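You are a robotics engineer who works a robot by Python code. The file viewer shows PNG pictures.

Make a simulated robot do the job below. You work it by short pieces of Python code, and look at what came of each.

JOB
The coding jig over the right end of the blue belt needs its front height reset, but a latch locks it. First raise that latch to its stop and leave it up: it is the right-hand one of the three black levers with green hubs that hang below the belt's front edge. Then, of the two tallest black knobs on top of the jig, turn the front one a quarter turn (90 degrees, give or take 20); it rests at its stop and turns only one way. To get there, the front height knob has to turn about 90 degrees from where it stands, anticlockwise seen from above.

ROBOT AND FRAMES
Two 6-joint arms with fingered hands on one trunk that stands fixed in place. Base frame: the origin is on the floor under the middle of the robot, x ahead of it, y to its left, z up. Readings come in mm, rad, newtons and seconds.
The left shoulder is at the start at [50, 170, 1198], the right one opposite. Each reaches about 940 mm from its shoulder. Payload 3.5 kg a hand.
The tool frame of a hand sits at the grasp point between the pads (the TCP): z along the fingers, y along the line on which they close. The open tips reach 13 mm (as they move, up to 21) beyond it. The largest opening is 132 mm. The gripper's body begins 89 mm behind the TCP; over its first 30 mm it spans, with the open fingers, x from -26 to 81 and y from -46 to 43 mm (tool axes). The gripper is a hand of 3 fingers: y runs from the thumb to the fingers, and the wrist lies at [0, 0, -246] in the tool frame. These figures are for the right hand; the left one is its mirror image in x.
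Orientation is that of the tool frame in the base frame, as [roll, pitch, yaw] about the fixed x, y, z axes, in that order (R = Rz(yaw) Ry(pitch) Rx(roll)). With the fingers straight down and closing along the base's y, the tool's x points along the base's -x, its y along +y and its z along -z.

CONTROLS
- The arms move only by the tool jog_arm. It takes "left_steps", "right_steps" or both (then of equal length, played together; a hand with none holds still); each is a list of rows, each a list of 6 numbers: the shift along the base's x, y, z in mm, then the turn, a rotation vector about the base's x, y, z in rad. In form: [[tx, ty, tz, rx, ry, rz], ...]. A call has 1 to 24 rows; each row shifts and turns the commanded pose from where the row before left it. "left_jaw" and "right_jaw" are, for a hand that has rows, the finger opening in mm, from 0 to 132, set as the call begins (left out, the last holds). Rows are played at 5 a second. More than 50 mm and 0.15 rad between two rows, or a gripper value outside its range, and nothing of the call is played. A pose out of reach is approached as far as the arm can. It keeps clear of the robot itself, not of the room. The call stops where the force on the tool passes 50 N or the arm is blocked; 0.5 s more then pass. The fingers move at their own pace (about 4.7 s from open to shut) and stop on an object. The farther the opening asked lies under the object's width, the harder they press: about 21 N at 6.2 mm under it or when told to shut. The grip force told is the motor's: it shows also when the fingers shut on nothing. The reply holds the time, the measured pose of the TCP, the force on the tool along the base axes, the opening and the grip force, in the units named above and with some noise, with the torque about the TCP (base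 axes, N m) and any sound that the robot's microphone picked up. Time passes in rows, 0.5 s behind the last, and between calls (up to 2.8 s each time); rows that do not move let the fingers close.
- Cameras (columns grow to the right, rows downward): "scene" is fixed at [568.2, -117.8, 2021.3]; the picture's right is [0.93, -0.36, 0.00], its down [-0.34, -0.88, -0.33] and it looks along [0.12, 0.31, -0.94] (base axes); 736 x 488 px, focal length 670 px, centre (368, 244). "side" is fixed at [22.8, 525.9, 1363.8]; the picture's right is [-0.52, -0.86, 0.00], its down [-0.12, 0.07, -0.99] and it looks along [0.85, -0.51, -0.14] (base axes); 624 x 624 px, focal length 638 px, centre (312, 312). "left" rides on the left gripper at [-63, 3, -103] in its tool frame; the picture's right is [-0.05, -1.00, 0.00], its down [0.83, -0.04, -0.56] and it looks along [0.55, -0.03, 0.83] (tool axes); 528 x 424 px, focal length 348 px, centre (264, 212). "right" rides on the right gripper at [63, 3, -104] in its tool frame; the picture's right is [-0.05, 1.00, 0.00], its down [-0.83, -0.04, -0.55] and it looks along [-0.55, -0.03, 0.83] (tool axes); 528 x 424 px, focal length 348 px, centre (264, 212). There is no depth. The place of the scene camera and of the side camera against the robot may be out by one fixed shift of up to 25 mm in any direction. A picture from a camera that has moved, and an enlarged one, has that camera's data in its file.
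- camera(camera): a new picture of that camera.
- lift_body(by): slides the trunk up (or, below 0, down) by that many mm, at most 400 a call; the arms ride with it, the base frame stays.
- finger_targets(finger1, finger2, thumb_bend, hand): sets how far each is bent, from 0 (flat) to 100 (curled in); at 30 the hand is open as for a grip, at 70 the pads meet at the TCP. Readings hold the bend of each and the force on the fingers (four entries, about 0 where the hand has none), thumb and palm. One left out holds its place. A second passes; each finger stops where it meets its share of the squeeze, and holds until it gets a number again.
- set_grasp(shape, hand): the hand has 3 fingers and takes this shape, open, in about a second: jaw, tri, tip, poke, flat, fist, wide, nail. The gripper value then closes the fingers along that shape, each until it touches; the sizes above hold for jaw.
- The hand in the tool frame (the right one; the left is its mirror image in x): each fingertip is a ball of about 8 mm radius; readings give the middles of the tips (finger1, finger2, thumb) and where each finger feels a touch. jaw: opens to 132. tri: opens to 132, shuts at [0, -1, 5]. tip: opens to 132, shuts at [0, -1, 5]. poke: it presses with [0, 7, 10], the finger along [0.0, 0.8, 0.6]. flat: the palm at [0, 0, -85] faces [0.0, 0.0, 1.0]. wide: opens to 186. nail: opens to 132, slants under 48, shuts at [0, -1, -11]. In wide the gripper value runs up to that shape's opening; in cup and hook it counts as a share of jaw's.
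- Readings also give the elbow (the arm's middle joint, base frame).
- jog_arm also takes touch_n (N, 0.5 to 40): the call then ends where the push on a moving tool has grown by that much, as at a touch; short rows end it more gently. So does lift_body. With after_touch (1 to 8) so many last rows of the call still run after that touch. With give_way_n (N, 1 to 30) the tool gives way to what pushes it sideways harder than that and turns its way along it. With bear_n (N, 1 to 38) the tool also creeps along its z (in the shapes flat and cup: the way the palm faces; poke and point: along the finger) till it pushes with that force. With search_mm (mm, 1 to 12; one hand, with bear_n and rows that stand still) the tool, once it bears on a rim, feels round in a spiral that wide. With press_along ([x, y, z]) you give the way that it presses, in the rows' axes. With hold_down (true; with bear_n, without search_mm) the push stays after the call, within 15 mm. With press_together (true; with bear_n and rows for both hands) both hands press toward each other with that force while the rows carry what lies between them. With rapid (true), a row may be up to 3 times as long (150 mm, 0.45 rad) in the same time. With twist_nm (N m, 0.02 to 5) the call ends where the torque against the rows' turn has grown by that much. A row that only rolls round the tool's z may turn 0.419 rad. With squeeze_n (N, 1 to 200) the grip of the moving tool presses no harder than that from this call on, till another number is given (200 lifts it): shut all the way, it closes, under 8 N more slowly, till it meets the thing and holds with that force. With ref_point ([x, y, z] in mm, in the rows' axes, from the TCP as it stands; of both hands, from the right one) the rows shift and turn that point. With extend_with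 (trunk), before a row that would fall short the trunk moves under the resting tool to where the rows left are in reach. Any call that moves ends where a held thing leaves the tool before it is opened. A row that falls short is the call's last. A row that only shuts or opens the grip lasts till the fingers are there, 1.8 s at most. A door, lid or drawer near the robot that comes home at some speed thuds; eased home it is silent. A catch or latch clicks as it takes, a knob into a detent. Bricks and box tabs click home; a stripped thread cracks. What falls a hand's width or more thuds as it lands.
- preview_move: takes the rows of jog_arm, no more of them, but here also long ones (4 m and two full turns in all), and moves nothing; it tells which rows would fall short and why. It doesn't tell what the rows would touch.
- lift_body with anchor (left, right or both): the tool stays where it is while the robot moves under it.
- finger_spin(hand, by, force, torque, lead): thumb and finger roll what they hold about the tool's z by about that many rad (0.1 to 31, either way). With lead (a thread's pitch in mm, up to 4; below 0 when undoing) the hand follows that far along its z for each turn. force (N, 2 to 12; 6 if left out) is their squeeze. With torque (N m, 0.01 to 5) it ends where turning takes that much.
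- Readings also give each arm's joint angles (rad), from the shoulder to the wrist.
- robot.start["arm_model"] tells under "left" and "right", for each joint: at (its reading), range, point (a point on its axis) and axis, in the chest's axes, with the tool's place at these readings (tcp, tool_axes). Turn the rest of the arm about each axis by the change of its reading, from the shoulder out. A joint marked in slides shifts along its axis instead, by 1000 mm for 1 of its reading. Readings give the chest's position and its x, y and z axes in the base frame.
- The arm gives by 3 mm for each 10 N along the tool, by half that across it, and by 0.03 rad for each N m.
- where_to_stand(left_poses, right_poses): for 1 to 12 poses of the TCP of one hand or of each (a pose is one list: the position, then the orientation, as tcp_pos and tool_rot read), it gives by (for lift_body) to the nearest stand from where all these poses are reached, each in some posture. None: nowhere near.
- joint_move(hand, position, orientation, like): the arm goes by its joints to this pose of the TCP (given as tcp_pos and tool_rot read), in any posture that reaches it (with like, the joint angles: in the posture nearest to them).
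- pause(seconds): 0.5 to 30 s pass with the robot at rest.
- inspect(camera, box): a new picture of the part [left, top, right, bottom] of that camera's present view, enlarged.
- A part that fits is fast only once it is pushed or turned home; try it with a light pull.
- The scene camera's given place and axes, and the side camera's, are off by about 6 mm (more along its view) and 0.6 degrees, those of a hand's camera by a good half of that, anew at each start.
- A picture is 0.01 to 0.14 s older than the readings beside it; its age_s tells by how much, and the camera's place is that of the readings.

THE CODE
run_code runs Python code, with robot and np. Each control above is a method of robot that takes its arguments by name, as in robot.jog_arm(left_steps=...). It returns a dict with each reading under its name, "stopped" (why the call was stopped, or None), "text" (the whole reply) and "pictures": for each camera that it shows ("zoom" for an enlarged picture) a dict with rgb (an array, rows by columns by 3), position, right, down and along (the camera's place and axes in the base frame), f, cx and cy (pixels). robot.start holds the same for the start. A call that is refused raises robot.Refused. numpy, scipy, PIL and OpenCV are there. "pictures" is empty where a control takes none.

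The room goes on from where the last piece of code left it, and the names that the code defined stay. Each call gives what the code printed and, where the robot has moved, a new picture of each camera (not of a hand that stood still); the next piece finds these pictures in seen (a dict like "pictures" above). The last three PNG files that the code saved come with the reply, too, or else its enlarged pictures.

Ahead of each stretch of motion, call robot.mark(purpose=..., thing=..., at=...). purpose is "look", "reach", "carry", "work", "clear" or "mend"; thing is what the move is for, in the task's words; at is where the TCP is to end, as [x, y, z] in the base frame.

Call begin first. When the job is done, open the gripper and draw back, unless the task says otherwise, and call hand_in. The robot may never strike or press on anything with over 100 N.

Request:
begin()

```text
The code runs in /workdir/runs/start0.
time_s: 0.0
left_tcp_pos: [683.2, 170.3, 1084.3]
left_tool_rot: [3.14, 0.001, 3.14]
left_contact_force: [-0.1, 0.3, 0.2]
left_torque: [-0.02, 0.03, -0.01]
left_width: 131.8
left_finger_force: 0.1
left_shape: jaw
left_bend: [30.0, 30.0, 30.0]
left_finger forces: [0.0, 0.0, 0.0, 0.0, 0.1, 0.0]
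left_fingertips: [[-11.9, 74.4, 4.8], [11.9, 74.9, 5.3], [-0.3, -74.8, 4.1]]
left_joint angles: [0.0, 1.778, 0.0, 0.225, -0.002, -1.777, 1.571]
left_elbow: [581.2, 171.1, 1309.9]
right_tcp_pos: [683.0, -169.7, 1078.4]
right_tool_rot: [3.141, 0.0, -3.141]
right_contact_force: [-0.6, -0.1, 0.1]
right_torque: [0.01, -0.04, 0.0]
right_width: 132.1
right_finger_force: 0.1
right_shape: jaw
right_bend: [30.0, 30.0, 30.0]
right_finger forces: [0.0, 0.0, 0.0, 0.0, 0.1, 0.0]
right_fingertips: [[12.4, 74.3, 4.6], [-11.4, 73.3, 5.0], [-0.4, -75.2, 3.1]]
right_joint angles: [0.0, 1.772, 0.0, 0.225, 0.0, -1.772, -1.571]
right_elbow: [583.1, -171.8, 1309.2]
trunk travel left (down, up): [-683.0, 27.0]
chest position: [1.5, 0.6, 1197.8]
chest axes: [[1.0, 0.0, -0.0004], [0.0, 1.0, 0.0], [0.0004, 0.0, 1.0]]
at 0 s; pictures: scene, right, left, side
```

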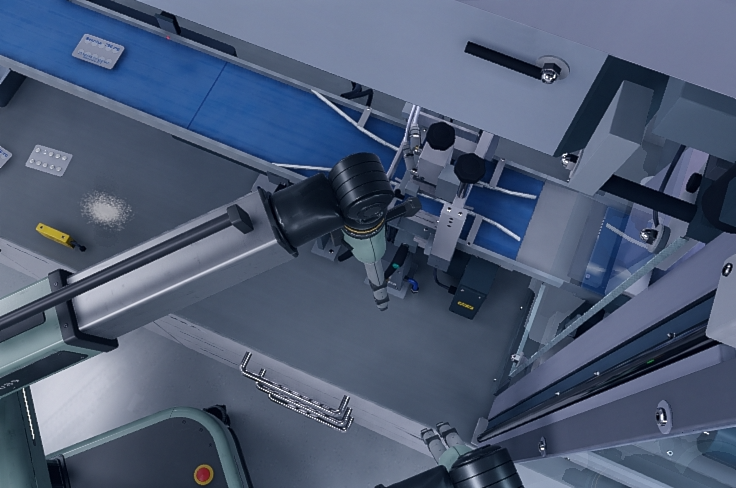

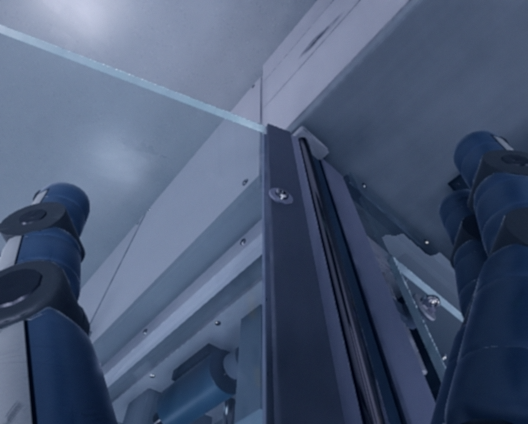

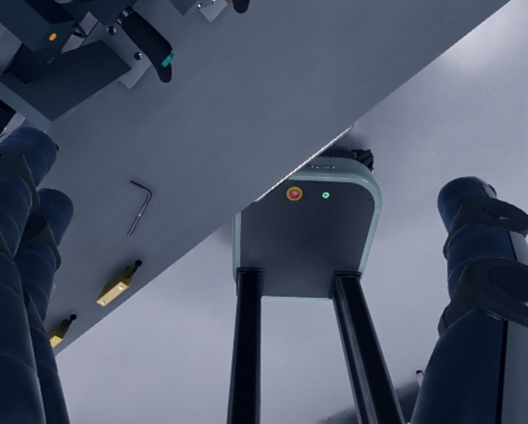

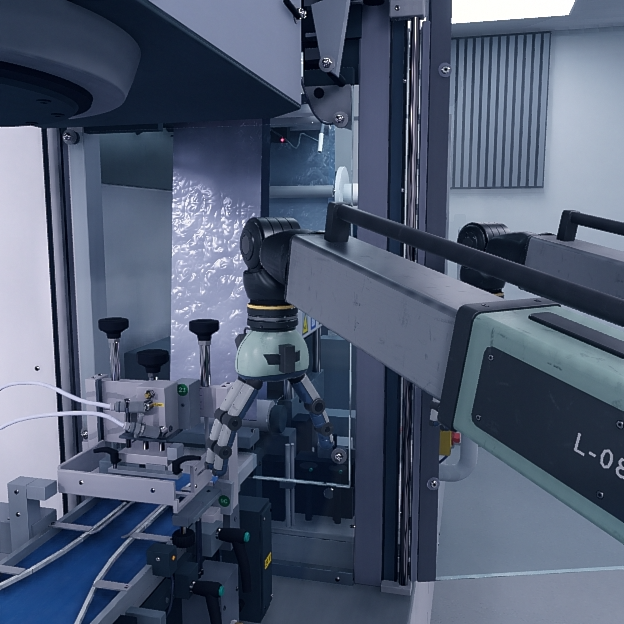

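```python
import json
from PIL import Image
print(robot.start.keys())
print(json.dumps(robot.start['arm_model'],default=lambda x:np.array(x).tolist()))
for k,p in robot.start['pictures'].items():
    print(k,{a:(b if a!='rgb' else b.shape) for a,b in p.items()})
P0=robot.start['pictures']
r1=robot.inspect(camera='side',box=[120,464,280,624])
r2=robot.inspect(camera='side',box=[70,290,270,490])
r3=robot.inspect(camera='scene',box=[300,100,540,330])
for r in (r1,r2,r3):
    print({a:(b if a!='rgb' else b.shape) for a,b in r['pictures']['zoom'].items()})
```

```text
dict_keys(['stopped', 'text', 'time_s', 'left_tcp_pos', 'left_tool_rot', 'left_contact_force', 'left_torque', 'left_width', 'left_finger_force', 'left_shape', 'left_bend', 'left_finger forces', 'left_fingertips', 'left_joint angles', 'left_elbow', 'right_tcp_pos', 'right_tool_rot', 'right_contact_force', 'right_torque', 'right_width', 'right_finger_force', 'right_shape', 'right_bend', 'right_finger forces', 'right_fingertips', 'right_joint angles', 'right_elbow', 'trunk travel left (down, up)', 'chest position', 'chest axes', 'pictures', 'arm_model'])
{"left": {"at": [-0.00052, 1.77901, 0.00017, 0.22602, -0.0014, -1.77727, 1.57149], "range": [[-1.8675, 1.8675], [0.66323, 2.40855], [0.0, 0.0], [0.0, 0.27925], [-2.86234, 2.86234], [-2.00713, 2.00713], [-3.00197, 3.00197]], "point": [[49.6, 170.0, -129.3], [49.5, 170.0, 0.7], [343.0, 169.8, 62.9], [583.6, 169.7, 113.8], [583.6, 169.7, 113.8], [681.5, 169.6, 134.5], [681.6, 169.7, 69.5]], "axis": [[-0.0004, 0.0, 1.0], [-0.0006, -1.0, 0.0], [0.0, 0.0, 0.0], [0.9783, -0.0005, 0.2071], [-0.9783, 0.0005, -0.2071], [-0.0003, -1.0, -0.0014], [-0.0022, -0.0014, 1.0]], "slides": [false, false, false, true, false, false, false], "tcp": [682.0, 170.0, -111.8], "tool_axes": [[-1.0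, -0.0004, -0.0022], [-0.0004, 1.0, 0.0014], [0.0022, 0.0014, -1.0]]}, "right": {"at": [0.0, 1.77099, 0.0, 0.2248, 0.0, -1.77099, -1.5708], "range": [[-1.8675, 1.8675], [0.66323, 2.40855], [0.0, 0.0], [0.0, 0.27925], [-2.86234, 2.86234], [-2.00713, 2.00713], [-3.00197, 3.00197]], "point": [[49.6, -170.0, -129.3], [49.5, -170.0, 0.7], [343.5, -170.0, 60.5], [583.4, -170.0, 109.3], [583.4, -170.0, 109.3], [681.4, -170.0, 129.2], [681.4, -170.0, 64.2]], "axis": [[0.0004, 0.0, -1.0], [0.0, -1.0, 0.0], [0.0, 0.0, 0.0], [0.98, 0.0, 0.1992], [0.98, 0.0, 0.1992], [0.0, -1.0, 0.0], [0.0004, 0.0, -1.0]], "slides": [false, false, false, true, false, false, false], "tcp": [681.5, -170.0, -117.2], "tool_axes": [[-1.0, 0.0001, -0.0004], [0.0001, 1.0, 0.0], [0.0004, 0.0, -1.0]]}}
scene {'position': array([ 568.2, -117.8, 2021.3]), 'right': array([ 0.9312, -0.3645,  0.    ]), 'down': array([-0.3437, -0.8781, -0.333 ]), 'along': array([ 0.1214,  0.3101, -0.9429]), 'f': 670.4, 'cx': 368.0, 'cy': 244.0, 'age_s': 0.045, 'rgb': (488, 736, 3)}
right {'position': array([ 618.4, -166.5, 1182.7]), 'right': array([ 5.230e-02,  9.986e-01, -2.000e-04]), 'down': array([ 0.8305, -0.0433,  0.5553]), 'along': array([ 0.5546, -0.0292, -0.8317]), 'f': 347.5, 'cx': 264.0, 'cy': 212.0, 'age_s': 0.018, 'rgb': (424, 528, 3)}
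left {'position': array([ 745.8,  171.8, 1187.7]), 'right': array([ 0.0527, -0.9986, -0.0018]), 'down': array([-0.8314, -0.0449,  0.5539]), 'along': array([-0.5532, -0.0277, -0.8326]), 'f': 347.5, 'cx': 264.0, 'cy': 212.0, 'age_s': 0.045, 'rgb': (424, 528, 3)}
side {'position': array([  22.8,  525.9, 1363.8]), 'right': array([-0.5168, -0.8561,  0.    ]), 'down': array([-0.1215,  0.0733, -0.9899]), 'along': array([ 0.8474, -0.5116, -0.1419]), 'f': 638.1, 'cx': 312.0, 'cy': 312.0, 'age_s': 0.038, 'rgb': (624, 624, 3)}
{'position': array([  22.8,  525.9, 1363.8]), 'right': array([-0.5168, -0.8561,  0.    ]), 'down': array([-0.1215,  0.0733, -0.9899]), 'along': array([ 0.8474, -0.5116, -0.1419]), 'f': 2488.6, 'cx': 748.8, 'cy': -592.8, 'age_s': 0.038, 'rgb': (624, 624, 3)}
{'position': array([  22.8,  525.9, 1363.8]), 'right': array([-0.5168, -0.8561,  0.    ]), 'down': array([-0.1215,  0.0733, -0.9899]), 'along': array([ 0.8474, -0.5116, -0.1419]), 'f': 1990.9, 'cx': 755.0, 'cy': 68.6, 'age_s': 0.038, 'rgb': (624, 624, 3)}
{'position': array([ 568.2, -117.8, 2021.3]), 'right': array([ 0.9312, -0.3645,  0.    ]), 'down': array([-0.3437, -0.8781, -0.333 ]), 'along': array([ 0.1214,  0.3101, -0.9429]), 'f': 1422.4, 'cx': 257.7, 'cy': 305.5, 'age_s': 0.045, 'rgb': (488, 736, 3)}
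at 0 s; pictures: 002_zoom.png, 003_zoom.png, 004_zoom.png
```

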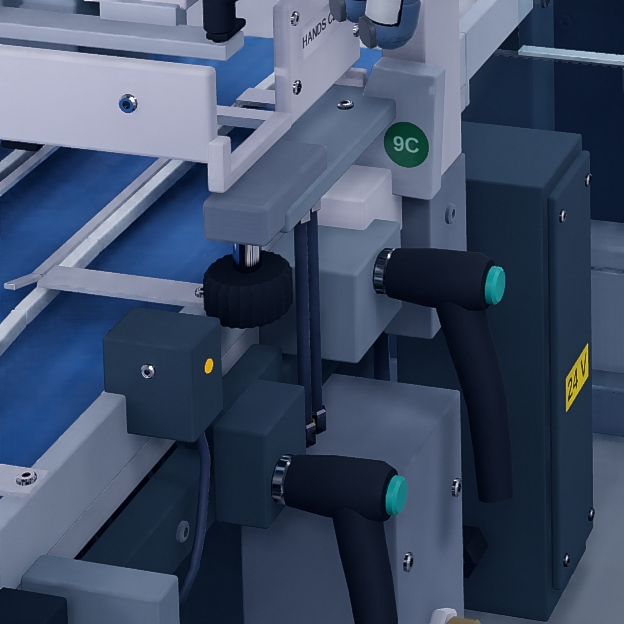

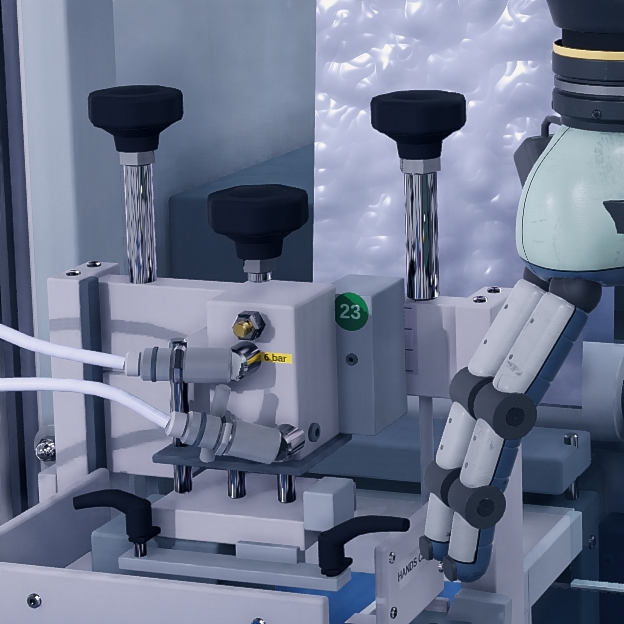

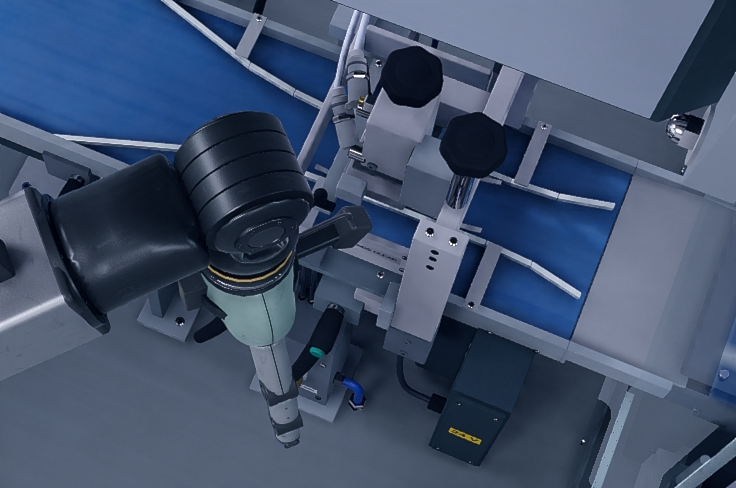

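```python
from scipy.spatial.transform import Rotation as Rot
np.set_printoptions(precision=3,suppress=True)
def ray(p,u,v):
    d=np.array(p['along'])+np.array(p['right'])*(u-p['cx'])/p['f']+np.array(p['down'])*(v-p['cy'])/p['f']
    return np.array(p['position'],float),d/np.linalg.norm(d)
def tri(*rs):
    A=np.zeros((3,3));b=np.zeros(3)
    for o,d in rs:
        M=np.eye(3)-np.outer(d,d);A+=M;b+=M@o
    x=np.linalg.solve(A,b)
    return x,[round(float(np.linalg.norm(np.cross(x-o,d))),1) for o,d in rs]
def proj(p,x):
    d=np.array(x)-p['position'];z=d@p['along']
    return np.array([p['cx']+p['f']*(d@p['right'])/z,p['cy']+p['f']*(d@p['down'])/z])
def atz(r,z):
    o,d=r;return o+d*(z-o[2])/d[2]
Z1,Z2,Z3=[r['pictures']['zoom'] for r in (r1,r2,r3)]
print('hub R',tri(ray(Z1,495,285),ray(Z3,316,352)))
print('hub M',tri(ray(Z1,396,495),ray(P0['left'],167,61)))
print('knob F',tri(ray(Z2,418,95),ray(Z3,474,143)))
print('knob M',tri(ray(Z2,258,190),ray(Z3,412,74)))
r4=robot.inspect(camera='left',box=[0,0,264,212])
r5=robot.inspect(camera='scene',box=[350,215,470,315])
r6=robot.inspect(camera='side',box=[190,510,294,614])
Z4,Z5,Z6=[r['pictures']['zoom'] for r in (r4,r5,r6)]
```

```text
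hub R (array([738.431, 186.862, 950.064]), [6.2, 6.2])
hub M (array([695.319, 243.89 , 916.609]), [4.1, 4.1])
knob F (array([ 837.495,  200.642, 1225.267]), [6.3, 6.3])
knob M (array([ 831.396,  275.084, 1191.381]), [6.6, 6.6])
at 0 s; pictures: 005_zoom.png, 006_zoom.png, 007_zoom.png
```

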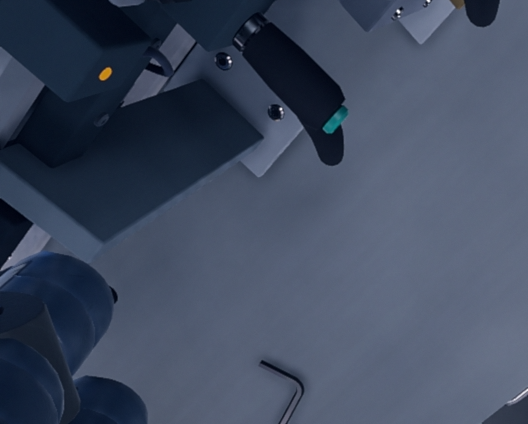

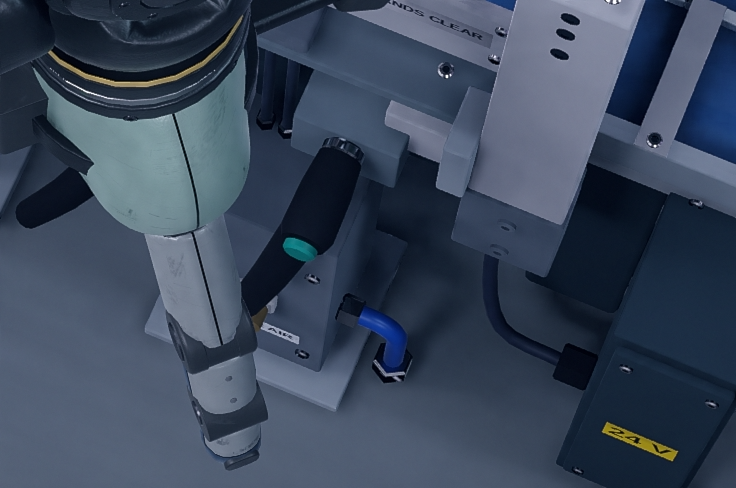

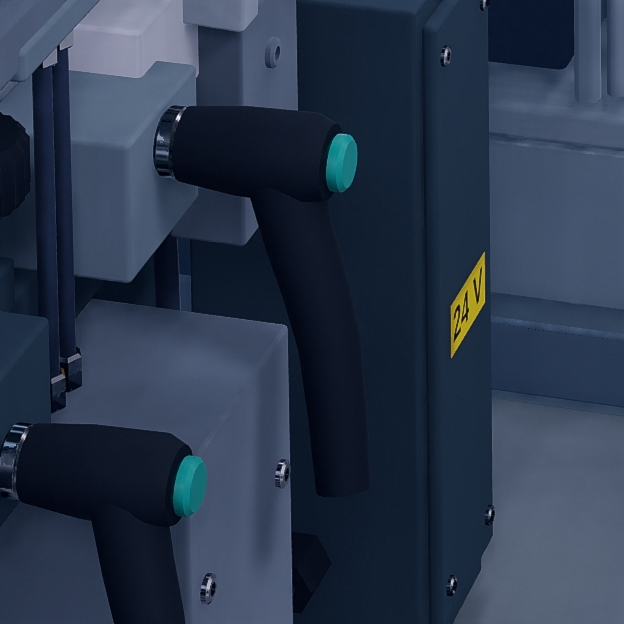

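```python
r7=robot.inspect(camera='scene',box=[0,0,330,300])
r8=robot.inspect(camera='scene',box=[420,160,736,488])
r9=robot.inspect(camera='side',box=[0,424,200,624])
Z7,Z8,Z9=[r['pictures']['zoom'] for r in (r7,r8,r9)]
```

```text
at 0 s; pictures: 008_zoom.png, 009_zoom.png, 010_zoom.png
```

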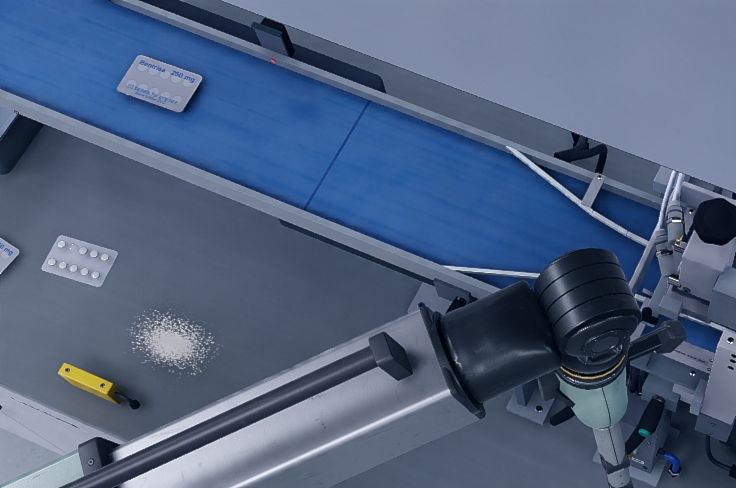

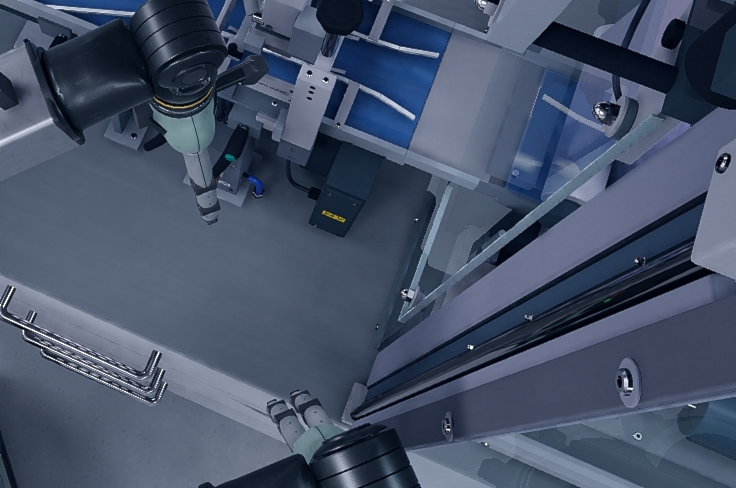

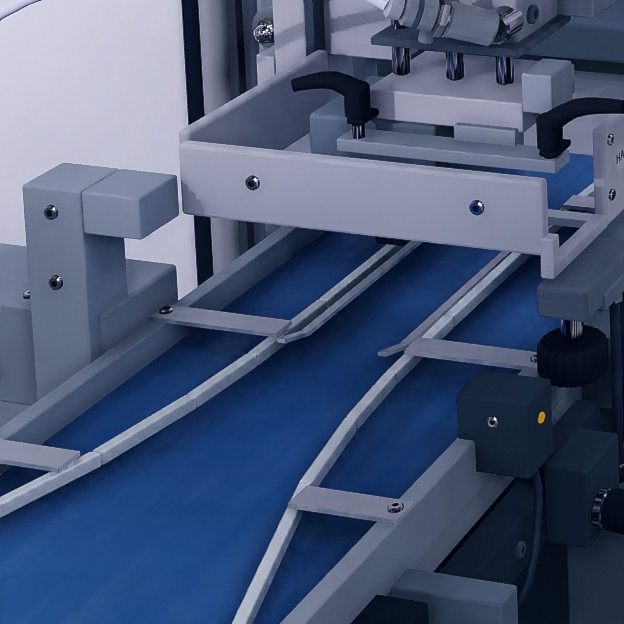

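```python
from PIL import ImageDraw
S=robot.start
def TR(r,h):
    return np.array(r[h+'_tcp_pos'],float),Rot.from_euler('xyz',r[h+'_tool_rot']).as_matrix()
def tips(r,h):
    p,R=TR(r,h);return [p+R@np.array(t) for t in r[h+'_fingertips']]
def show(p,pts,name,rad=None,scale=1):
    im=Image.fromarray(p['rgb']).convert('RGB')
    if scale!=1: im=im.resize((im.width*scale,im.height*scale),Image.LANCZOS)
    d=ImageDraw.Draw(im)
    for x in pts:
        u,v=proj(p,x)*scale
        z=(np.array(x)-p['position'])@p['along']
        rr=(rad*p['f']/z*scale) if rad else 3
        d.ellipse([u-rr,v-rr,u+rr,v+rr],outline=(255,0,0));d.point([u,v],fill=(255,255,0))
    im.save(name)
ra=robot.inspect(camera='side',box=[195,370,355,500]);Za=ra['pictures']['zoom']
show(Za,tips(S,'left'),'a.png',8)
show(Z5,tips(S,'left'),'b.png',8)
rb=robot.inspect(camera='scene',box=[390,400,510,480]);Zb=rb['pictures']['zoom']
show(Zb,tips(S,'right'),'c.png',8)
# belt direction
for a,b in [((0,88),(440,268)),((118,0),(660,198))]:
    A=atz(ray(Z7,*a),960);B=atz(ray(Z7,*b),960);print(A,B,np.degrees(np.arctan2(*(B-A)[[1,0]])))
A=atz(ray(P0['left'],57,353),780);B=atz(ray(P0['left'],512,0),780);print(A,B,np.degrees(np.arctan2(*(B-A)[[1,0]])))
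A=atz(ray(P0['scene'],0,238),780);B=atz(ray(P0['scene'],420,424),780);print(A,B,np.degrees(np.arctan2(*(B-A)[[1,0]])))
```

```text
[202.501 831.368 960.   ] [599.438 430.63  960.   ] -45.273037264036084
[356.508 902.989 960.   ] [852.748 423.263 960.   ] -44.03057980835731
[126.343 540.631 780.   ] [742.886 -76.263 780.   ] -45.01631457796654
[ 57.528 566.35  780.   ] [690.065 -62.414 780.   ] -44.828649828680106
at 0 s; pictures: a.png, b.png, c.png
```

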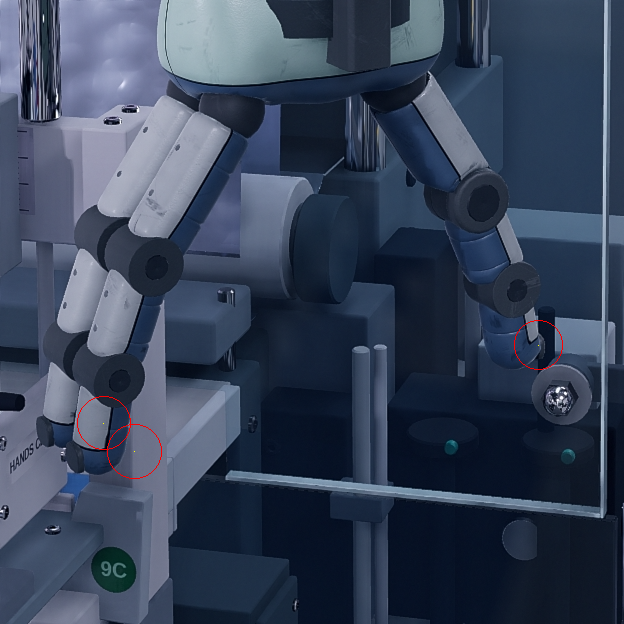

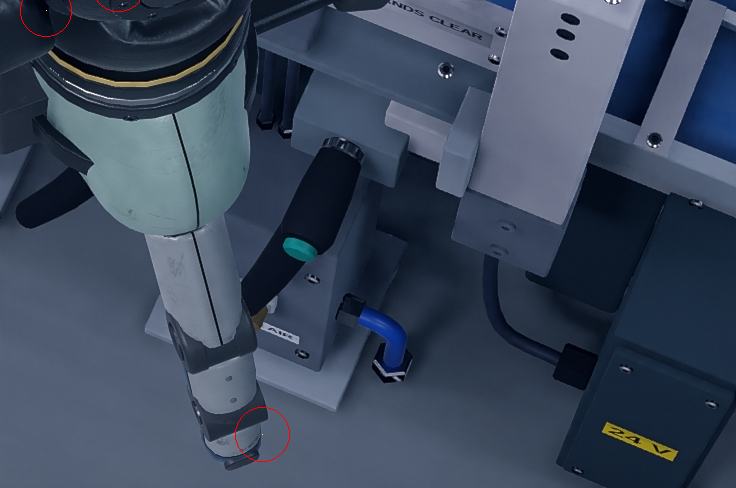

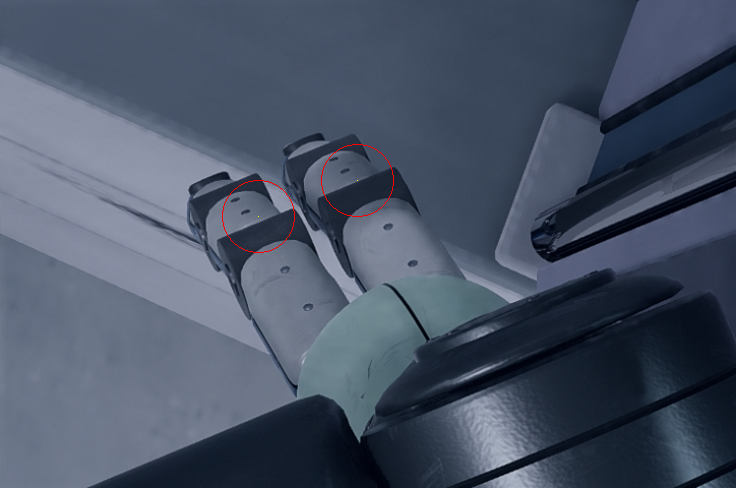

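```python
U=np.array([1,-1,0])/2**.5;V=np.array([1,1,0])/2**.5;W=np.array([0,0,1.])
M=np.array([U,V,W])
def m(x): return M@np.array(x,float)
def b(x): return M.T@np.array(x,float)
def cor(p):
    q=dict(p)
    if abs(p['position'][2]-2021.3)<1: q['position']=p['position']+9.0*p['right']
    elif abs(p['position'][2]-1363.8)<.1 and abs(p['position'][0]-22.8)<.1: q['position']=p['position']+9.8*p['right']
    return q
def T(name,*a):
    x,e=tri(*[ray(cor(p),u,v) for p,u,v in a]);print(name,x,'uvw',m(x),e);return x
hubR=T('hubR',(Z6,344,163),(Z5,299,250))
colR=T('collarR',(Z6,168,142),(Z5,343,150))
hubM=T('hubM',(Z6,192,486),(Z4,336,121))
T('collarM',(Z6,12,461),(Z4,249,32))
T('tipR',(Z6,342,490),(Z4,482,14))
T('tipM',(Z5,28,215),(Z4,331,155))
T('led',(Z1,209,366),(Z4,105,74))
kF=T('knobF',(Z2,418,95),(Z3,474,143))
kM=T('knobM',(Z2,258,190),(Z3,412,74))
T('screw post1',(Z2,479,298),(Z3,430,232))
T('screw post2',(Z2,493,290),(Z3,453,241))
T('screw plate',(Z1,345,104),(Z5,446,70))
T('24V',(Z6,468,305),(Z5,640,442))
T('24V scr TL',(Z6,445,56),(Z5,625,369))
T('24V scr TR',(Z1,588,179),(Z5,712,404))
T('24V scr BL',(Z6,451,585),(Z5,578,470))
T('air scr TR',(Z6,282,473),(Z5,312,279))
T('air corner TR',(Z6,288,325),(Z5,335,262))
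T('post scr',(Z6,273,52),(Z5,507,227))
T('bolt corner',(Z1,357,203),(Z5,386,118))
T('block corner FL',(Z6,128,143),(Z5,293,115))
T('catch corner',(Z1,440,95),(Z5,445,150))
```

```text
hubR [744.339 178.703 946.99 ] uvw [399.965 652.689 946.99 ] [0.5, 0.5]
collarR [772.864 207.726 946.775] uvw [399.613 693.382 946.775] [1.3, 1.3]
hubM [693.557 238.756 916.251] uvw [321.593 659.245 916.251] [0.8, 0.8]
collarM [720.744 266.268 916.139] uvw [321.363 697.923 916.139] [0.1, 0.1]
tipR [728.168 188.722 880.852] uvw [381.446 648.339 880.852] [0.3, 0.3]
tipM [668.435 255.717 856.456] uvw [291.836 653.474 856.456] [2.4, 2.4]
led [712.297 291.562 965.958] uvw [297.505 709.835 965.958] [0.6, 0.6]
knobF [ 843.151  192.535 1225.877] uvw [ 460.055  732.34  1225.877] [1.6, 1.6]
knobM [ 837.585  267.264 1191.457] uvw [ 403.278  781.246 1191.457] [2.2, 2.2]
screw post1 [ 817.642  176.957 1137.184] uvw [ 453.032  703.288 1137.184] [0.7, 0.7]
screw post2 [ 829.375  165.301 1136.76 ] uvw [ 469.571  703.343 1136.76 ] [0.5, 0.5]
screw plate [807.051 206.659 994.516] uvw [424.542 716.801 994.516] [1.1, 1.1]
24V [851.454  93.908 836.747] uvw [535.666 668.471 836.747] [0.6, 0.6]
24V scr TL [839.46  105.859 913.621] uvw [518.735 668.441 913.621] [0.5, 0.5]
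24V scr TR [862.339  82.94  913.966] uvw [551.118 668.413 913.966] [0.2, 0.2]
24V scr BL [840.3   105.132 767.674] uvw [519.843 668.521 767.674] [0.8, 0.8]
air scr TR [757.021 188.734 869.322] uvw [401.839 668.75  869.322] [1.1, 1.1]
air corner TR [762.505 183.646 900.771] uvw [409.315 669.03  900.771] [1.6, 1.6]
post scr [816.46  162.863 938.61 ] uvw [462.163 692.486 938.61 ] [1.0, 1.0]
bolt corner [788.483 208.775 965.123] uvw [409.915 705.168 965.123] [2.7, 2.7]
block corner FL [759.717 222.718 956.449] uvw [379.716 694.686 956.449] [1.0, 1.0]
catch corner [793.916 178.026 997.037] uvw [435.5   687.267 997.037] [1.0, 1.0]
at 0 s; pictures: none, as the robot has not moved
```

```python
rc=robot.inspect(camera='scene',box=[410,115,530,195]);K0=rc['pictures']['zoom']
rd=robot.inspect(camera='side',box=[150,305,254,409]);KS0=rd['pictures']['zoom']
def gam(p,name,g=0.5,crop=None,scale=1):
    a=(255*(p['rgb']/255.)**g).astype(np.uint8);im=Image.fromarray(a)
    if crop: im=im.crop(crop)
    if scale!=1: im=im.resize((int(im.width*scale),int(im.height*scale)),Image.BICUBIC)
    im.save(name)
gam(K0,'a.png');gam(KS0,'b.png')
re_=robot.inspect(camera='side',box=[170,470,274,574]);LS0=re_['pictures']['zoom'];gam(LS0,'c.png',0.7)
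def Rlev(a):  # a: lever angle from straight down toward the left, deg
    a=np.radians(a);x=-W*np.cos(a)-U*np.sin(a);z=V;return np.array([x,np.cross(z,x),z]).T
def Plev(a,r,v,ax=(400,947)):
    a=np.radians(a);return b([ax[0]-r*np.sin(a),v,ax[1]-r*np.cos(a)])
def rows_from(poses):
    out=[]
    for (p0,R0),(p1,R1) in zip(poses[:-1],poses[1:]):
        out.append([float(t) for t in list(p1-p0)+list(Rot.from_matrix(R1@R0.T).as_rotvec())])
    return out
p0,R0=TR(S,'left')
poses=[(p0,R0),(Plev(15,42,585),Rlev(15)),(Plev(15,42,646),Rlev(15))]+[(Plev(a,42,646),Rlev(a)) for a in (45,75,105,135)]
print(robot.preview_move(left_steps=rows_from(poses))['text'])
poses=poses[:3]+[(Plev(a,42,646),Rlev(a)) for a in (-15,-45,-75,-105)]
print(robot.preview_move(left_steps=rows_from(poses))['text'])
```

```text
left hand would fall short: row 1, 2, 3 (row 1: joint 6 at its end (1 is at the shoulder); short by 38.0 mm and 0.349 rad; another posture of the arm reaches the last pose; with extend_with the robot looks for a place from which the rows are in reach)
left fingertips at the last pose, as now bent (base frame): [[764.0, 155.0, 1022.0], [752.0, 167.0, 1039.0], [683.0, 235.0, 925.0]]
left hand would fall short: row 1, 2, 3, 4, 5, 6 (row 1: joint 6 at its end (1 is at the shoulder); short by 38.0 mm and 0.349 rad; another posture of the arm reaches the last pose; with extend_with the robot looks for a place from which the rows are in reach)
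left fingertips at the last pose, as now bent (base frame): [[777.0, 143.0, 885.0], [793.0, 127.0, 891.0], [757.0, 162.0, 1032.0]]
at 0 s; pictures: scene, side, a.png, b.png, c.png
```

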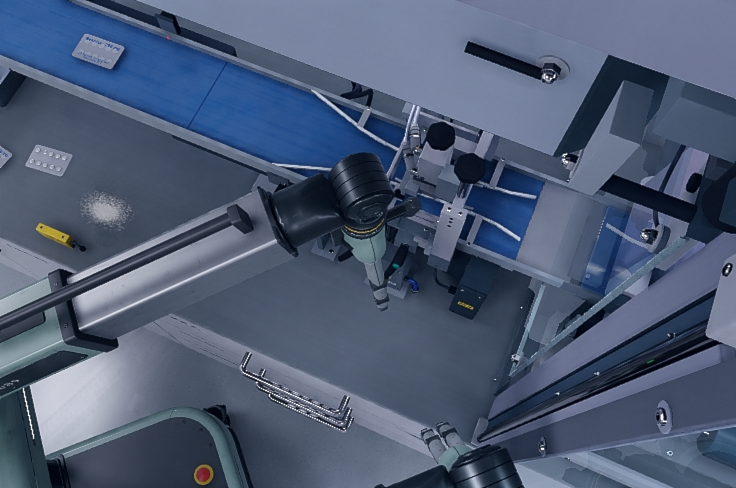

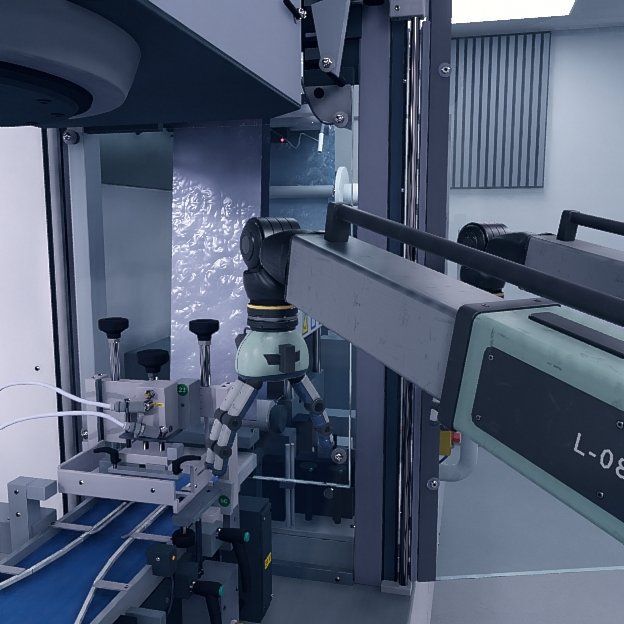

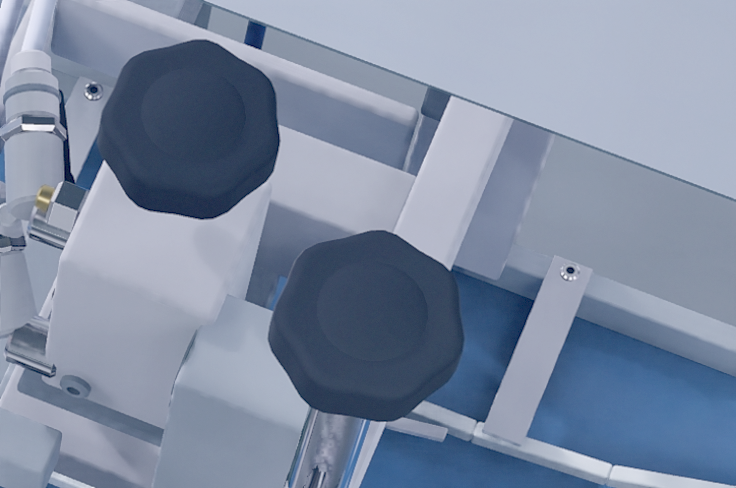

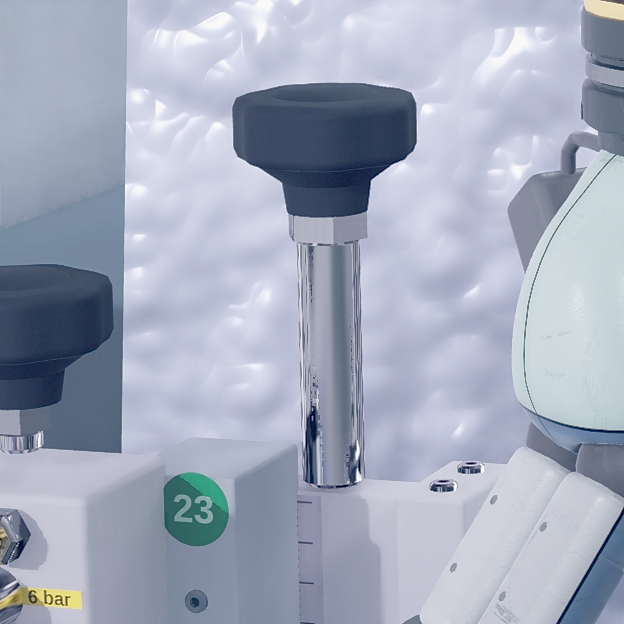

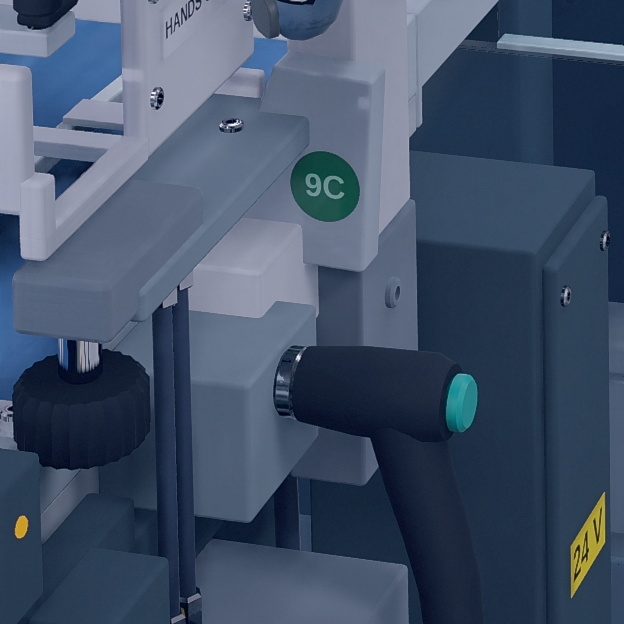

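```python
from scipy.optimize import least_squares
AM=S['arm_model']['left'];CH=np.array(S['chest position'])
def fk(q,full=False):
    Rr=np.eye(3);t=np.zeros(3);pts=[]
    for i in range(7):
        ax=np.array(AM['axis'][i]);pt=np.array(AM['point'][i]);d=q[i]-AM['at'][i]
        pts.append(Rr@pt+t+CH)
        if np.linalg.norm(ax)<.5: continue
        if AM['slides'][i]: t=t+Rr@(ax*1000*d)
        else:
            Ri=Rot.from_rotvec(ax/np.linalg.norm(ax)*d).as_matrix();t=t+Rr@(pt-Ri@pt);Rr=Rr@Ri
    p=Rr@np.array(AM['tcp'])+t+CH;R=Rr@np.array(AM['tool_axes']).T
    return (p,R,pts) if full else (p,R)
idx=[0,1,3,4,5,6]
def ik(p,R,q0):
    def f(x):
        q=np.zeros(7);q[idx]=x;pp,RR=fk(q)
        return np.r_[(pp-p)/300,Rot.from_matrix(RR@R.T).as_rotvec()]
    s=least_squares(f,np.array(q0)[idx]);q=np.zeros(7);q[idx]=s.x;return q
def interp(A,B,n,ease=False):
    rv=Rot.from_matrix(B[1]@A[1].T).as_rotvec();out=[]
    for i in range(1,n+1):
        s=i/n
        if ease: s=s*s*(3-2*s)
        out.append((A[0]+(B[0]-A[0])*s,Rot.from_rotvec(rv*s).as_matrix()@A[1]))
    return out
def follow(poses,q,n=6,pr=True):
    for A,B in zip(poses[:-1],poses[1:]):
        for p,R in interp(A,B,n): q=ik(p,R,q)
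        if pr: print(m(B[0]).round(),q,fk(q,True)[2][5].round())
    return q
def Rl(a,tilt):
    return Rlev(a)@Rot.from_rotvec([0,np.radians(tilt),0]).as_matrix()
q0=np.array(S['left_joint angles'])
for tilt in (15,20,25,30):
    print('tilt',tilt, m(Rl(15,tilt)[:,2]))
    g=Plev(15,42,647);R=Rl(15,tilt)
    poses=[(p0,R0),(g-60*R[:,2],R),(g,R)]+[(Plev(a,42,647),Rl(a,tilt)) for a in (60,105,135)]
    q=follow(poses,q0)
def Rk(yaw,tilt):
    y=np.radians(yaw);t=np.radians(tilt)
    z=np.array([np.cos(y)*np.cos(t),np.sin(y)*np.cos(t),-np.sin(t)]);yy=np.array([-np.sin(y),np.cos(y),0])
    return np.array([np.cross(yy,z),yy,z]).T
for tilt in (15,30,35):
    print('knob',tilt)
    poses=[(p0,R0)]+[(np.array([843,192,1218.]),Rk(y,tilt)) for y in (-45,-30,0,45,60,70)]
    follow(poses,q0)
```

```text
tilt 15 [-0.067  0.966 -0.25 ]
[393. 589. 921.] [-0.411  1.185  0.     0.153 -1.439 -1.198  3.193] [538. -41. 983.]
[389. 647. 906.] [-0.31   1.174  0.     0.178 -1.477 -1.105  3.193] [576.   2. 968.]
[364. 647. 926.] [-0.321  1.167  0.     0.192 -1.542 -1.303  2.464] [585.  -7. 958.]
[359. 647. 958.] [-0.322  1.143  0.     0.201 -1.72  -1.409  1.764] [587.  -8. 941.]
[370. 647. 977.] [-0.318  1.126  0.     0.2   -1.861 -1.403  1.298] [583.  -4. 932.]
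tilt 20 [-0.089  0.94  -0.33 ]
[394. 591. 926.] [-0.401  1.231  0.     0.153 -1.33  -1.198  3.108] [ 548.  -40. 1008.]
[389. 647. 906.] [-0.304  1.21   0.     0.178 -1.364 -1.104  3.108] [584.   3. 988.]
[364. 647. 926.] [-0.325  1.193  0.     0.206 -1.465 -1.364  2.421] [603. -15. 968.]
[359. 647. 958.] [-0.328  1.149  0.     0.222 -1.701 -1.498  1.756] [606. -18. 936.]
[370. 647. 977.] [-0.319  1.116  0.     0.221 -1.885 -1.492  1.31 ] [598. -10. 917.]
tilt 25 [-0.109  0.906 -0.408]
[396. 593. 931.] [-0.388  1.276  0.     0.155 -1.223 -1.205  3.025] [ 560.  -38. 1031.]
[389. 647. 906.] [-0.295  1.245  0.     0.179 -1.252 -1.112  3.025] [ 594.    5. 1007.]
[364. 647. 926.] [-0.325  1.219  0.     0.22  -1.395 -1.427  2.384] [621. -21. 978.]
[359. 647. 958.] [-0.329  1.155  0.     0.243 -1.684 -1.585  1.749] [625. -26. 931.]
[370. 647. 977.] [-0.318  1.108  0.     0.242 -1.908 -1.577  1.319] [614. -14. 903.]
tilt 30 [-0.129  0.866 -0.483]
[397. 595. 935.] [-0.372  1.319  0.     0.159 -1.118 -1.222  2.944] [ 573.  -33. 1054.]
[389. 647. 906.] [-0.284  1.279  0.     0.182 -1.142 -1.128  2.944] [ 604.    9. 1025.]
[364. 647. 926.] [-0.322  1.243  0.     0.235 -1.331 -1.491  2.353] [639. -26. 988.]
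[359. 647. 958.] [-0.328  1.161  0.     0.264 -1.67  -1.669  1.744] [645. -32. 926.]
[370. 647. 977.] [-0.313  1.101  0.     0.263 -1.931 -1.66   1.326] [630. -17. 890.]
knob 15
[ 460.  732. 1218.] [ 0.295  1.697  0.     0.237  1.217 -1.139  0.271] [ 675.  360. 1282.]
[ 460.  732. 1218.] [ 0.235  1.708  0.     0.188  1.083 -0.851  0.437] [ 637.  311. 1282.]
[ 460.  732. 1218.] [ 0.039  1.719  0.     0.141  0.093 -0.413  1.476] [ 605.  192. 1282.]
[ 460.  732. 1218.] [-0.231  1.7    0.     0.226 -1.197 -1.081  2.843] [ 675.   24. 1282.]
[ 460.  732. 1218.] [-0.268  1.689  0.     0.283 -1.274 -1.357  2.957] [ 724.  -14. 1282.]
[ 460.  732. 1218.] [-0.277  1.683  0.     0.324 -1.302 -1.531  3.015] [ 762.  -32. 1282.]
knob 30
[ 460.  732. 1218.] [ 0.262  1.782  0.     0.259  0.913 -1.247  0.466] [ 692.  343. 1341.]
[ 460.  732. 1218.] [ 0.208  1.796  0.     0.217  0.741 -1.029  0.707] [ 658.  299. 1341.]
[ 460.  732. 1218.] [ 0.037  1.812  0.     0.176  0.046 -0.766  1.519] [ 630.  192. 1341.]
[ 460.  732. 1218.] [-0.199  1.785  0.     0.25  -0.885 -1.201  2.632] [ 692.   41. 1341.]
[ 460.  732. 1218.] [-0.234  1.77   0.     0.299 -0.995 -1.427  2.821] [ 736.    7. 1341.]
[ 460.  732. 1218.] [-0.244  1.761  0.     0.335 -1.038 -1.576  2.925] [ 770.   -8. 1341.]
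knob 35
[ 460.  732. 1218.] [ 0.248  1.806  0.     0.269  0.82  -1.293  0.519] [ 700.  335. 1359.]
[ 460.  732. 1218.] [ 0.196  1.821  0.     0.23   0.651 -1.098  0.772] [ 668.  293. 1359.]
[ 460.  732. 1218.] [ 0.036  1.836  0.     0.192  0.039 -0.877  1.525] [ 641.  192. 1359.]
[ 460.  732. 1218.] [-0.185  1.809  0.     0.26  -0.792 -1.251  2.576] [ 700.   49. 1359.]
[ 460.  732. 1218.] [-0.218  1.794  0.     0.306 -0.905 -1.458  2.782] [ 742.   17. 1359.]
[ 460.  732. 1218.] [-0.229  1.784  0.     0.34  -0.95  -1.596  2.898] [ 774.    2. 1359.]
at 0 s; pictures: none, as the robot has not moved
```

```python
ax0=b([399.8,653,947]);a0=np.radians(15.5)
dl=-W*np.cos(a0)-U*np.sin(a0);nl=np.cross(V,dl)
for uv in [(291,200),(310,265),(329,335),(337,400),(342,490)]:
    o,d=ray(cor(Z6),*uv);x=o+d*((ax0-o)@nl)/(d@nl);print(m(x),'r',(x-ax0)@dl)
T('airplate corner',(Z5,146,333),(Z4,421,43))
for uv in [(262,121),(302,127),(329,152),(268,125)]: print('post',m(atz(ray(P0['right'],*uv),750)))
for uv in [(555,105),(497,262)]: print('post s',m(atz(ray(cor(Zb),*uv),750)))
print('brass',m(tri(ray(cor(Z1),465,622),ray(cor(Z5),258,320))[0]))
def Rl(a,tilt,yaw=0):
    return Rlev(a)@Rot.from_rotvec([np.radians(yaw),0,0]).as_matrix()@Rot.from_rotvec([0,np.radians(tilt),0]).as_matrix()
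for tilt,yaw in ((25,8),(27,6),(22,12)):
    print('tilt',tilt,yaw, m(Rl(15,tilt,yaw)[:,2]))
    g=Plev(15.5,42,647);R=Rl(15.5,tilt,yaw)
    poses=[(p0,R0),(g-60*R[:,2],R),(g,R)]+[(Plev(a,42,647),Rl(a,tilt,yaw)) for a in (60,105,135)]
    q=follow(poses,q0)
    print(robot.preview_move(left_steps=rows_from(poses))['text'])
```

```text
[397.363 664.804 938.211] r 9.12029551013532
[393.819 659.253 925.435] r 22.37896119205745
[390.02  653.655 911.733] r 36.59807399795421
[386.44  650.708 898.825] r 49.99282255333111
[381.467 648.045 880.892] r 68.60305873433478
airplate corner [704.68  230.585 729.911] uvw [335.236 661.333 729.911] [2.3, 2.3]
post [667.868 417.616 750.   ]
post [639.309 461.137 750.   ]
post [639.422 512.845 750.   ]
post [666.631 426.837 750.   ]
post s [639.327 506.467 750.   ]
post s [639.381 456.789 750.   ]
brass [385.988 658.884 829.892]
tilt 25 8 [ 0.012  0.897 -0.441]
[388. 593. 933.] [-0.356  1.276  0.     0.121 -1.205 -1.056  2.936] [ 536.  -10. 1042.]
[389. 647. 907.] [-0.266  1.245  0.     0.153 -1.232 -0.964  2.936] [ 575.   28. 1015.]
[364. 647. 926.] [-0.31   1.252  0.     0.199 -1.3   -1.334  2.27 ] [ 611.   -9. 1005.]
[359. 647. 958.] [-0.332  1.202  0.     0.239 -1.558 -1.569  1.644] [632. -30. 961.]
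[370. 647. 977.] [-0.331  1.151  0.     0.251 -1.782 -1.615  1.218] [631. -28. 925.]
every row is in reach
left fingertips at the last pose, as now bent (base frame): [[773.0, 169.0, 1023.0], [756.0, 172.0, 1039.0], [676.0, 229.0, 926.0]]
tilt 27 6 [-0.028  0.886 -0.463]
[391. 594. 934.] [-0.36   1.294  0.     0.131 -1.164 -1.104  2.919] [ 547.  -16. 1048.]
[389. 647. 907.] [-0.271  1.259  0.     0.161 -1.19  -1.011  2.919] [ 584.   23. 1020.]
[364. 647. 926.] [-0.314  1.253  0.     0.21  -1.3   -1.385  2.286] [ 621.  -14. 1002.]
[359. 647. 958.] [-0.332  1.191  0.     0.248 -1.586 -1.607  1.669] [638. -32. 951.]
[370. 647. 977.] [-0.326  1.136  0.     0.257 -1.825 -1.637  1.247] [632. -26. 914.]
every row is in reach
left fingertips at the last pose, as now bent (base frame): [[771.0, 167.0, 1024.0], [754.0, 170.0, 1040.0], [677.0, 231.0, 926.0]]
tilt 22 12 [ 0.089  0.907 -0.412]
[384. 593. 931.] [-0.342  1.248  0.     0.102 -1.269 -0.96   2.959] [ 517.    5. 1033.]
[389. 647. 907.] [-0.252  1.223  0.     0.139 -1.299 -0.872  2.959] [ 560.   39. 1008.]
[364. 647. 926.] [-0.299  1.256  0.     0.18  -1.284 -1.244  2.23 ] [ 596.    3. 1013.]
[359. 647. 958.] [-0.33   1.225  0.     0.225 -1.496 -1.513  1.591] [625. -26. 980.]
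[370. 647. 977.] [-0.336  1.179  0.     0.245 -1.702 -1.59   1.164] [631. -32. 945.]
every row is in reach
left fingertips at the last pose, as now bent (base frame): [[776.0, 173.0, 1022.0], [759.0, 177.0, 1039.0], [672.0, 225.0, 927.0]]
at 0 s; pictures: scene, side
```

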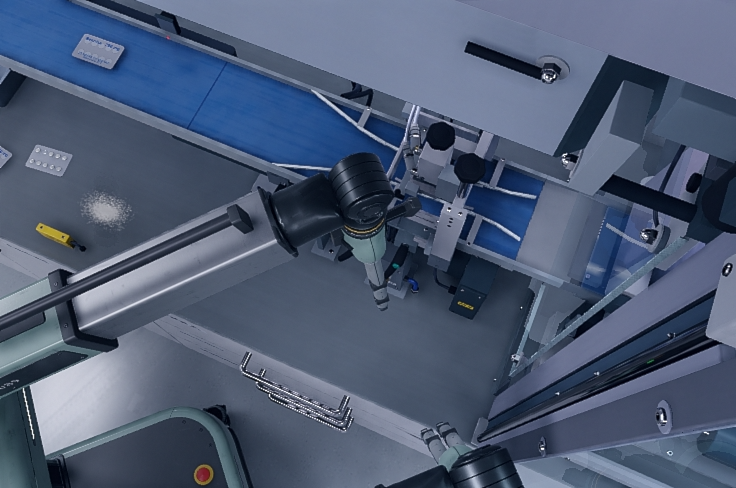

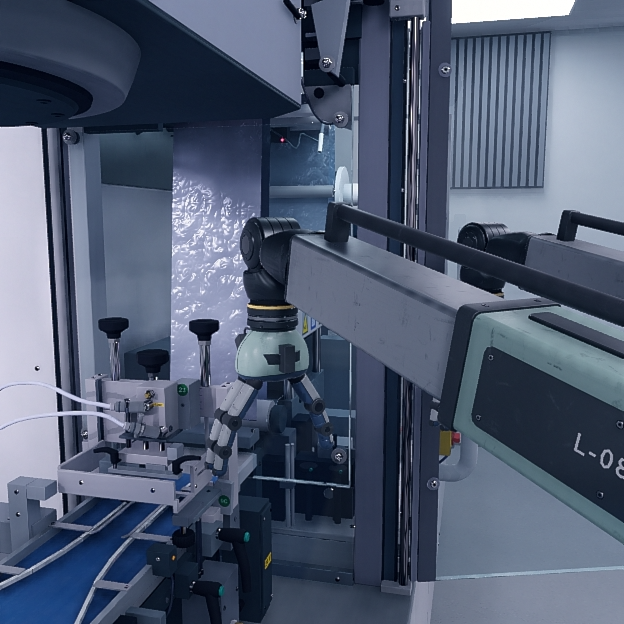

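```python
def rep(r):
    p,R=TR(r,'left')
    print('t',r['time_s'],'stopped',r['stopped'],'\n uvw',m(p),'xyz',p,'rot',r['left_tool_rot'],'\n F uvw',m(r['left_contact_force']),'T uvw',m(r['left_torque']),'w',r['left_width'],'gf',r['left_finger_force'],r['left_finger forces'],'\n tips',r['left_fingertips'],'q',r['left_joint angles'],'chest',r['chest position'])
    known=set(S.keys())
    print({k:v for k,v in r.items() if k not in known})
TI,YA=25,8
Rg=Rl(15.5,TI,YA);g=Plev(15.5,44,647)
pre=(g-60*Rg[:,2],Rg)
robot.mark(purpose='reach',thing='latch (right-hand black lever with green hub)',at=[float(x) for x in g])
poses=[(p0,R0)]+interp((p0,R0),pre,15,ease=True)
rows=rows_from(poses);print(np.max(np.linalg.norm(np.array(rows)[:,3:],axis=1)))
r=robot.jog_arm(left_steps=rows,left_jaw=44);cmd=pre
rep(r);print(r['text']);R1=r
```

```text
0.11990033282143583
t 4.0 stopped None 
 uvw [387.565 591.636 931.4  ] xyz [692.4 144.3 931.4] rot [2.602, 1.031, -2.974] 
 F uvw [ 0.778 -0.212  0.   ] T uvw [ 0.     0.028 -0.02 ] w 43.2 gf 0.1 [0.0, 0.0, 0.1, 0.0, 0.0, 0.0] 
 tips [[-11.7, 29.6, 5.1], [11.2, 29.9, 5.3], [-0.4, -31.2, 3.2]] q [-0.356, 1.276, 0.0, 0.12, -1.206, -1.056, 2.937] chest [1.3, 0.4, 1197.8]
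{"left joints allow a turn about the tool's z of": [5.934, 0.0]}
time_s: 4.0
left_tcp_pos: [692.4, 144.3, 931.4]
left_tool_rot: [2.602, 1.031, -2.974]
left_contact_force: [0.4, -0.7, 0.0]
left_torque: [0.02, 0.02, -0.02]
left_width: 43.2
left_finger_force: 0.1
left_shape: jaw
left_bend: [57.0, 57.0, 57.0]
left_finger forces: [0.0, 0.0, 0.1, 0.0, 0.0, 0.0]
left_fingertips: [[-11.7, 29.6, 5.1], [11.2, 29.9, 5.3], [-0.4, -31.2, 3.2]]
left_joint angles: [-0.356, 1.276, 0.0, 0.12, -1.206, -1.056, 2.937]
left_elbow: [445.7, 20.3, 1070.3]
right_tcp_pos: [682.7, -169.8, 1078.5]
right_tool_rot: [3.141, 0.0, -3.141]
right_contact_force: [0.4, -0.2, -0.6]
right_torque: [0.0, 0.01, -0.02]
right_width: 132.1
right_finger_force: 0.1
right_shape: jaw
right_bend: [30.0, 30.0, 30.0]
right_finger forces: [0.0, 0.0, 0.0, 0.0, 0.0, 0.1]
right_fingertips: [[12.4, 74.3, 4.6], [-11.4, 73.3, 5.0], [-0.4, -75.2, 3.1]]
right_joint angles: [0.0, 1.772, 0.0, 0.225, 0.0, -1.772, -1.571]
right_elbow: [583.1, -171.8, 1309.2]
left joints allow a turn about the tool's z of: [5.934, 0.0]
trunk travel left (down, up): [-683.0, 27.0]
chest position: [1.3, 0.4, 1197.8]
chest axes: [[1.0, 0.0, -0.0003], [0.0, 1.0, 0.0002], [0.0003, -0.0002, 1.0]]
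at 4 s; pictures: scene, left, side
```

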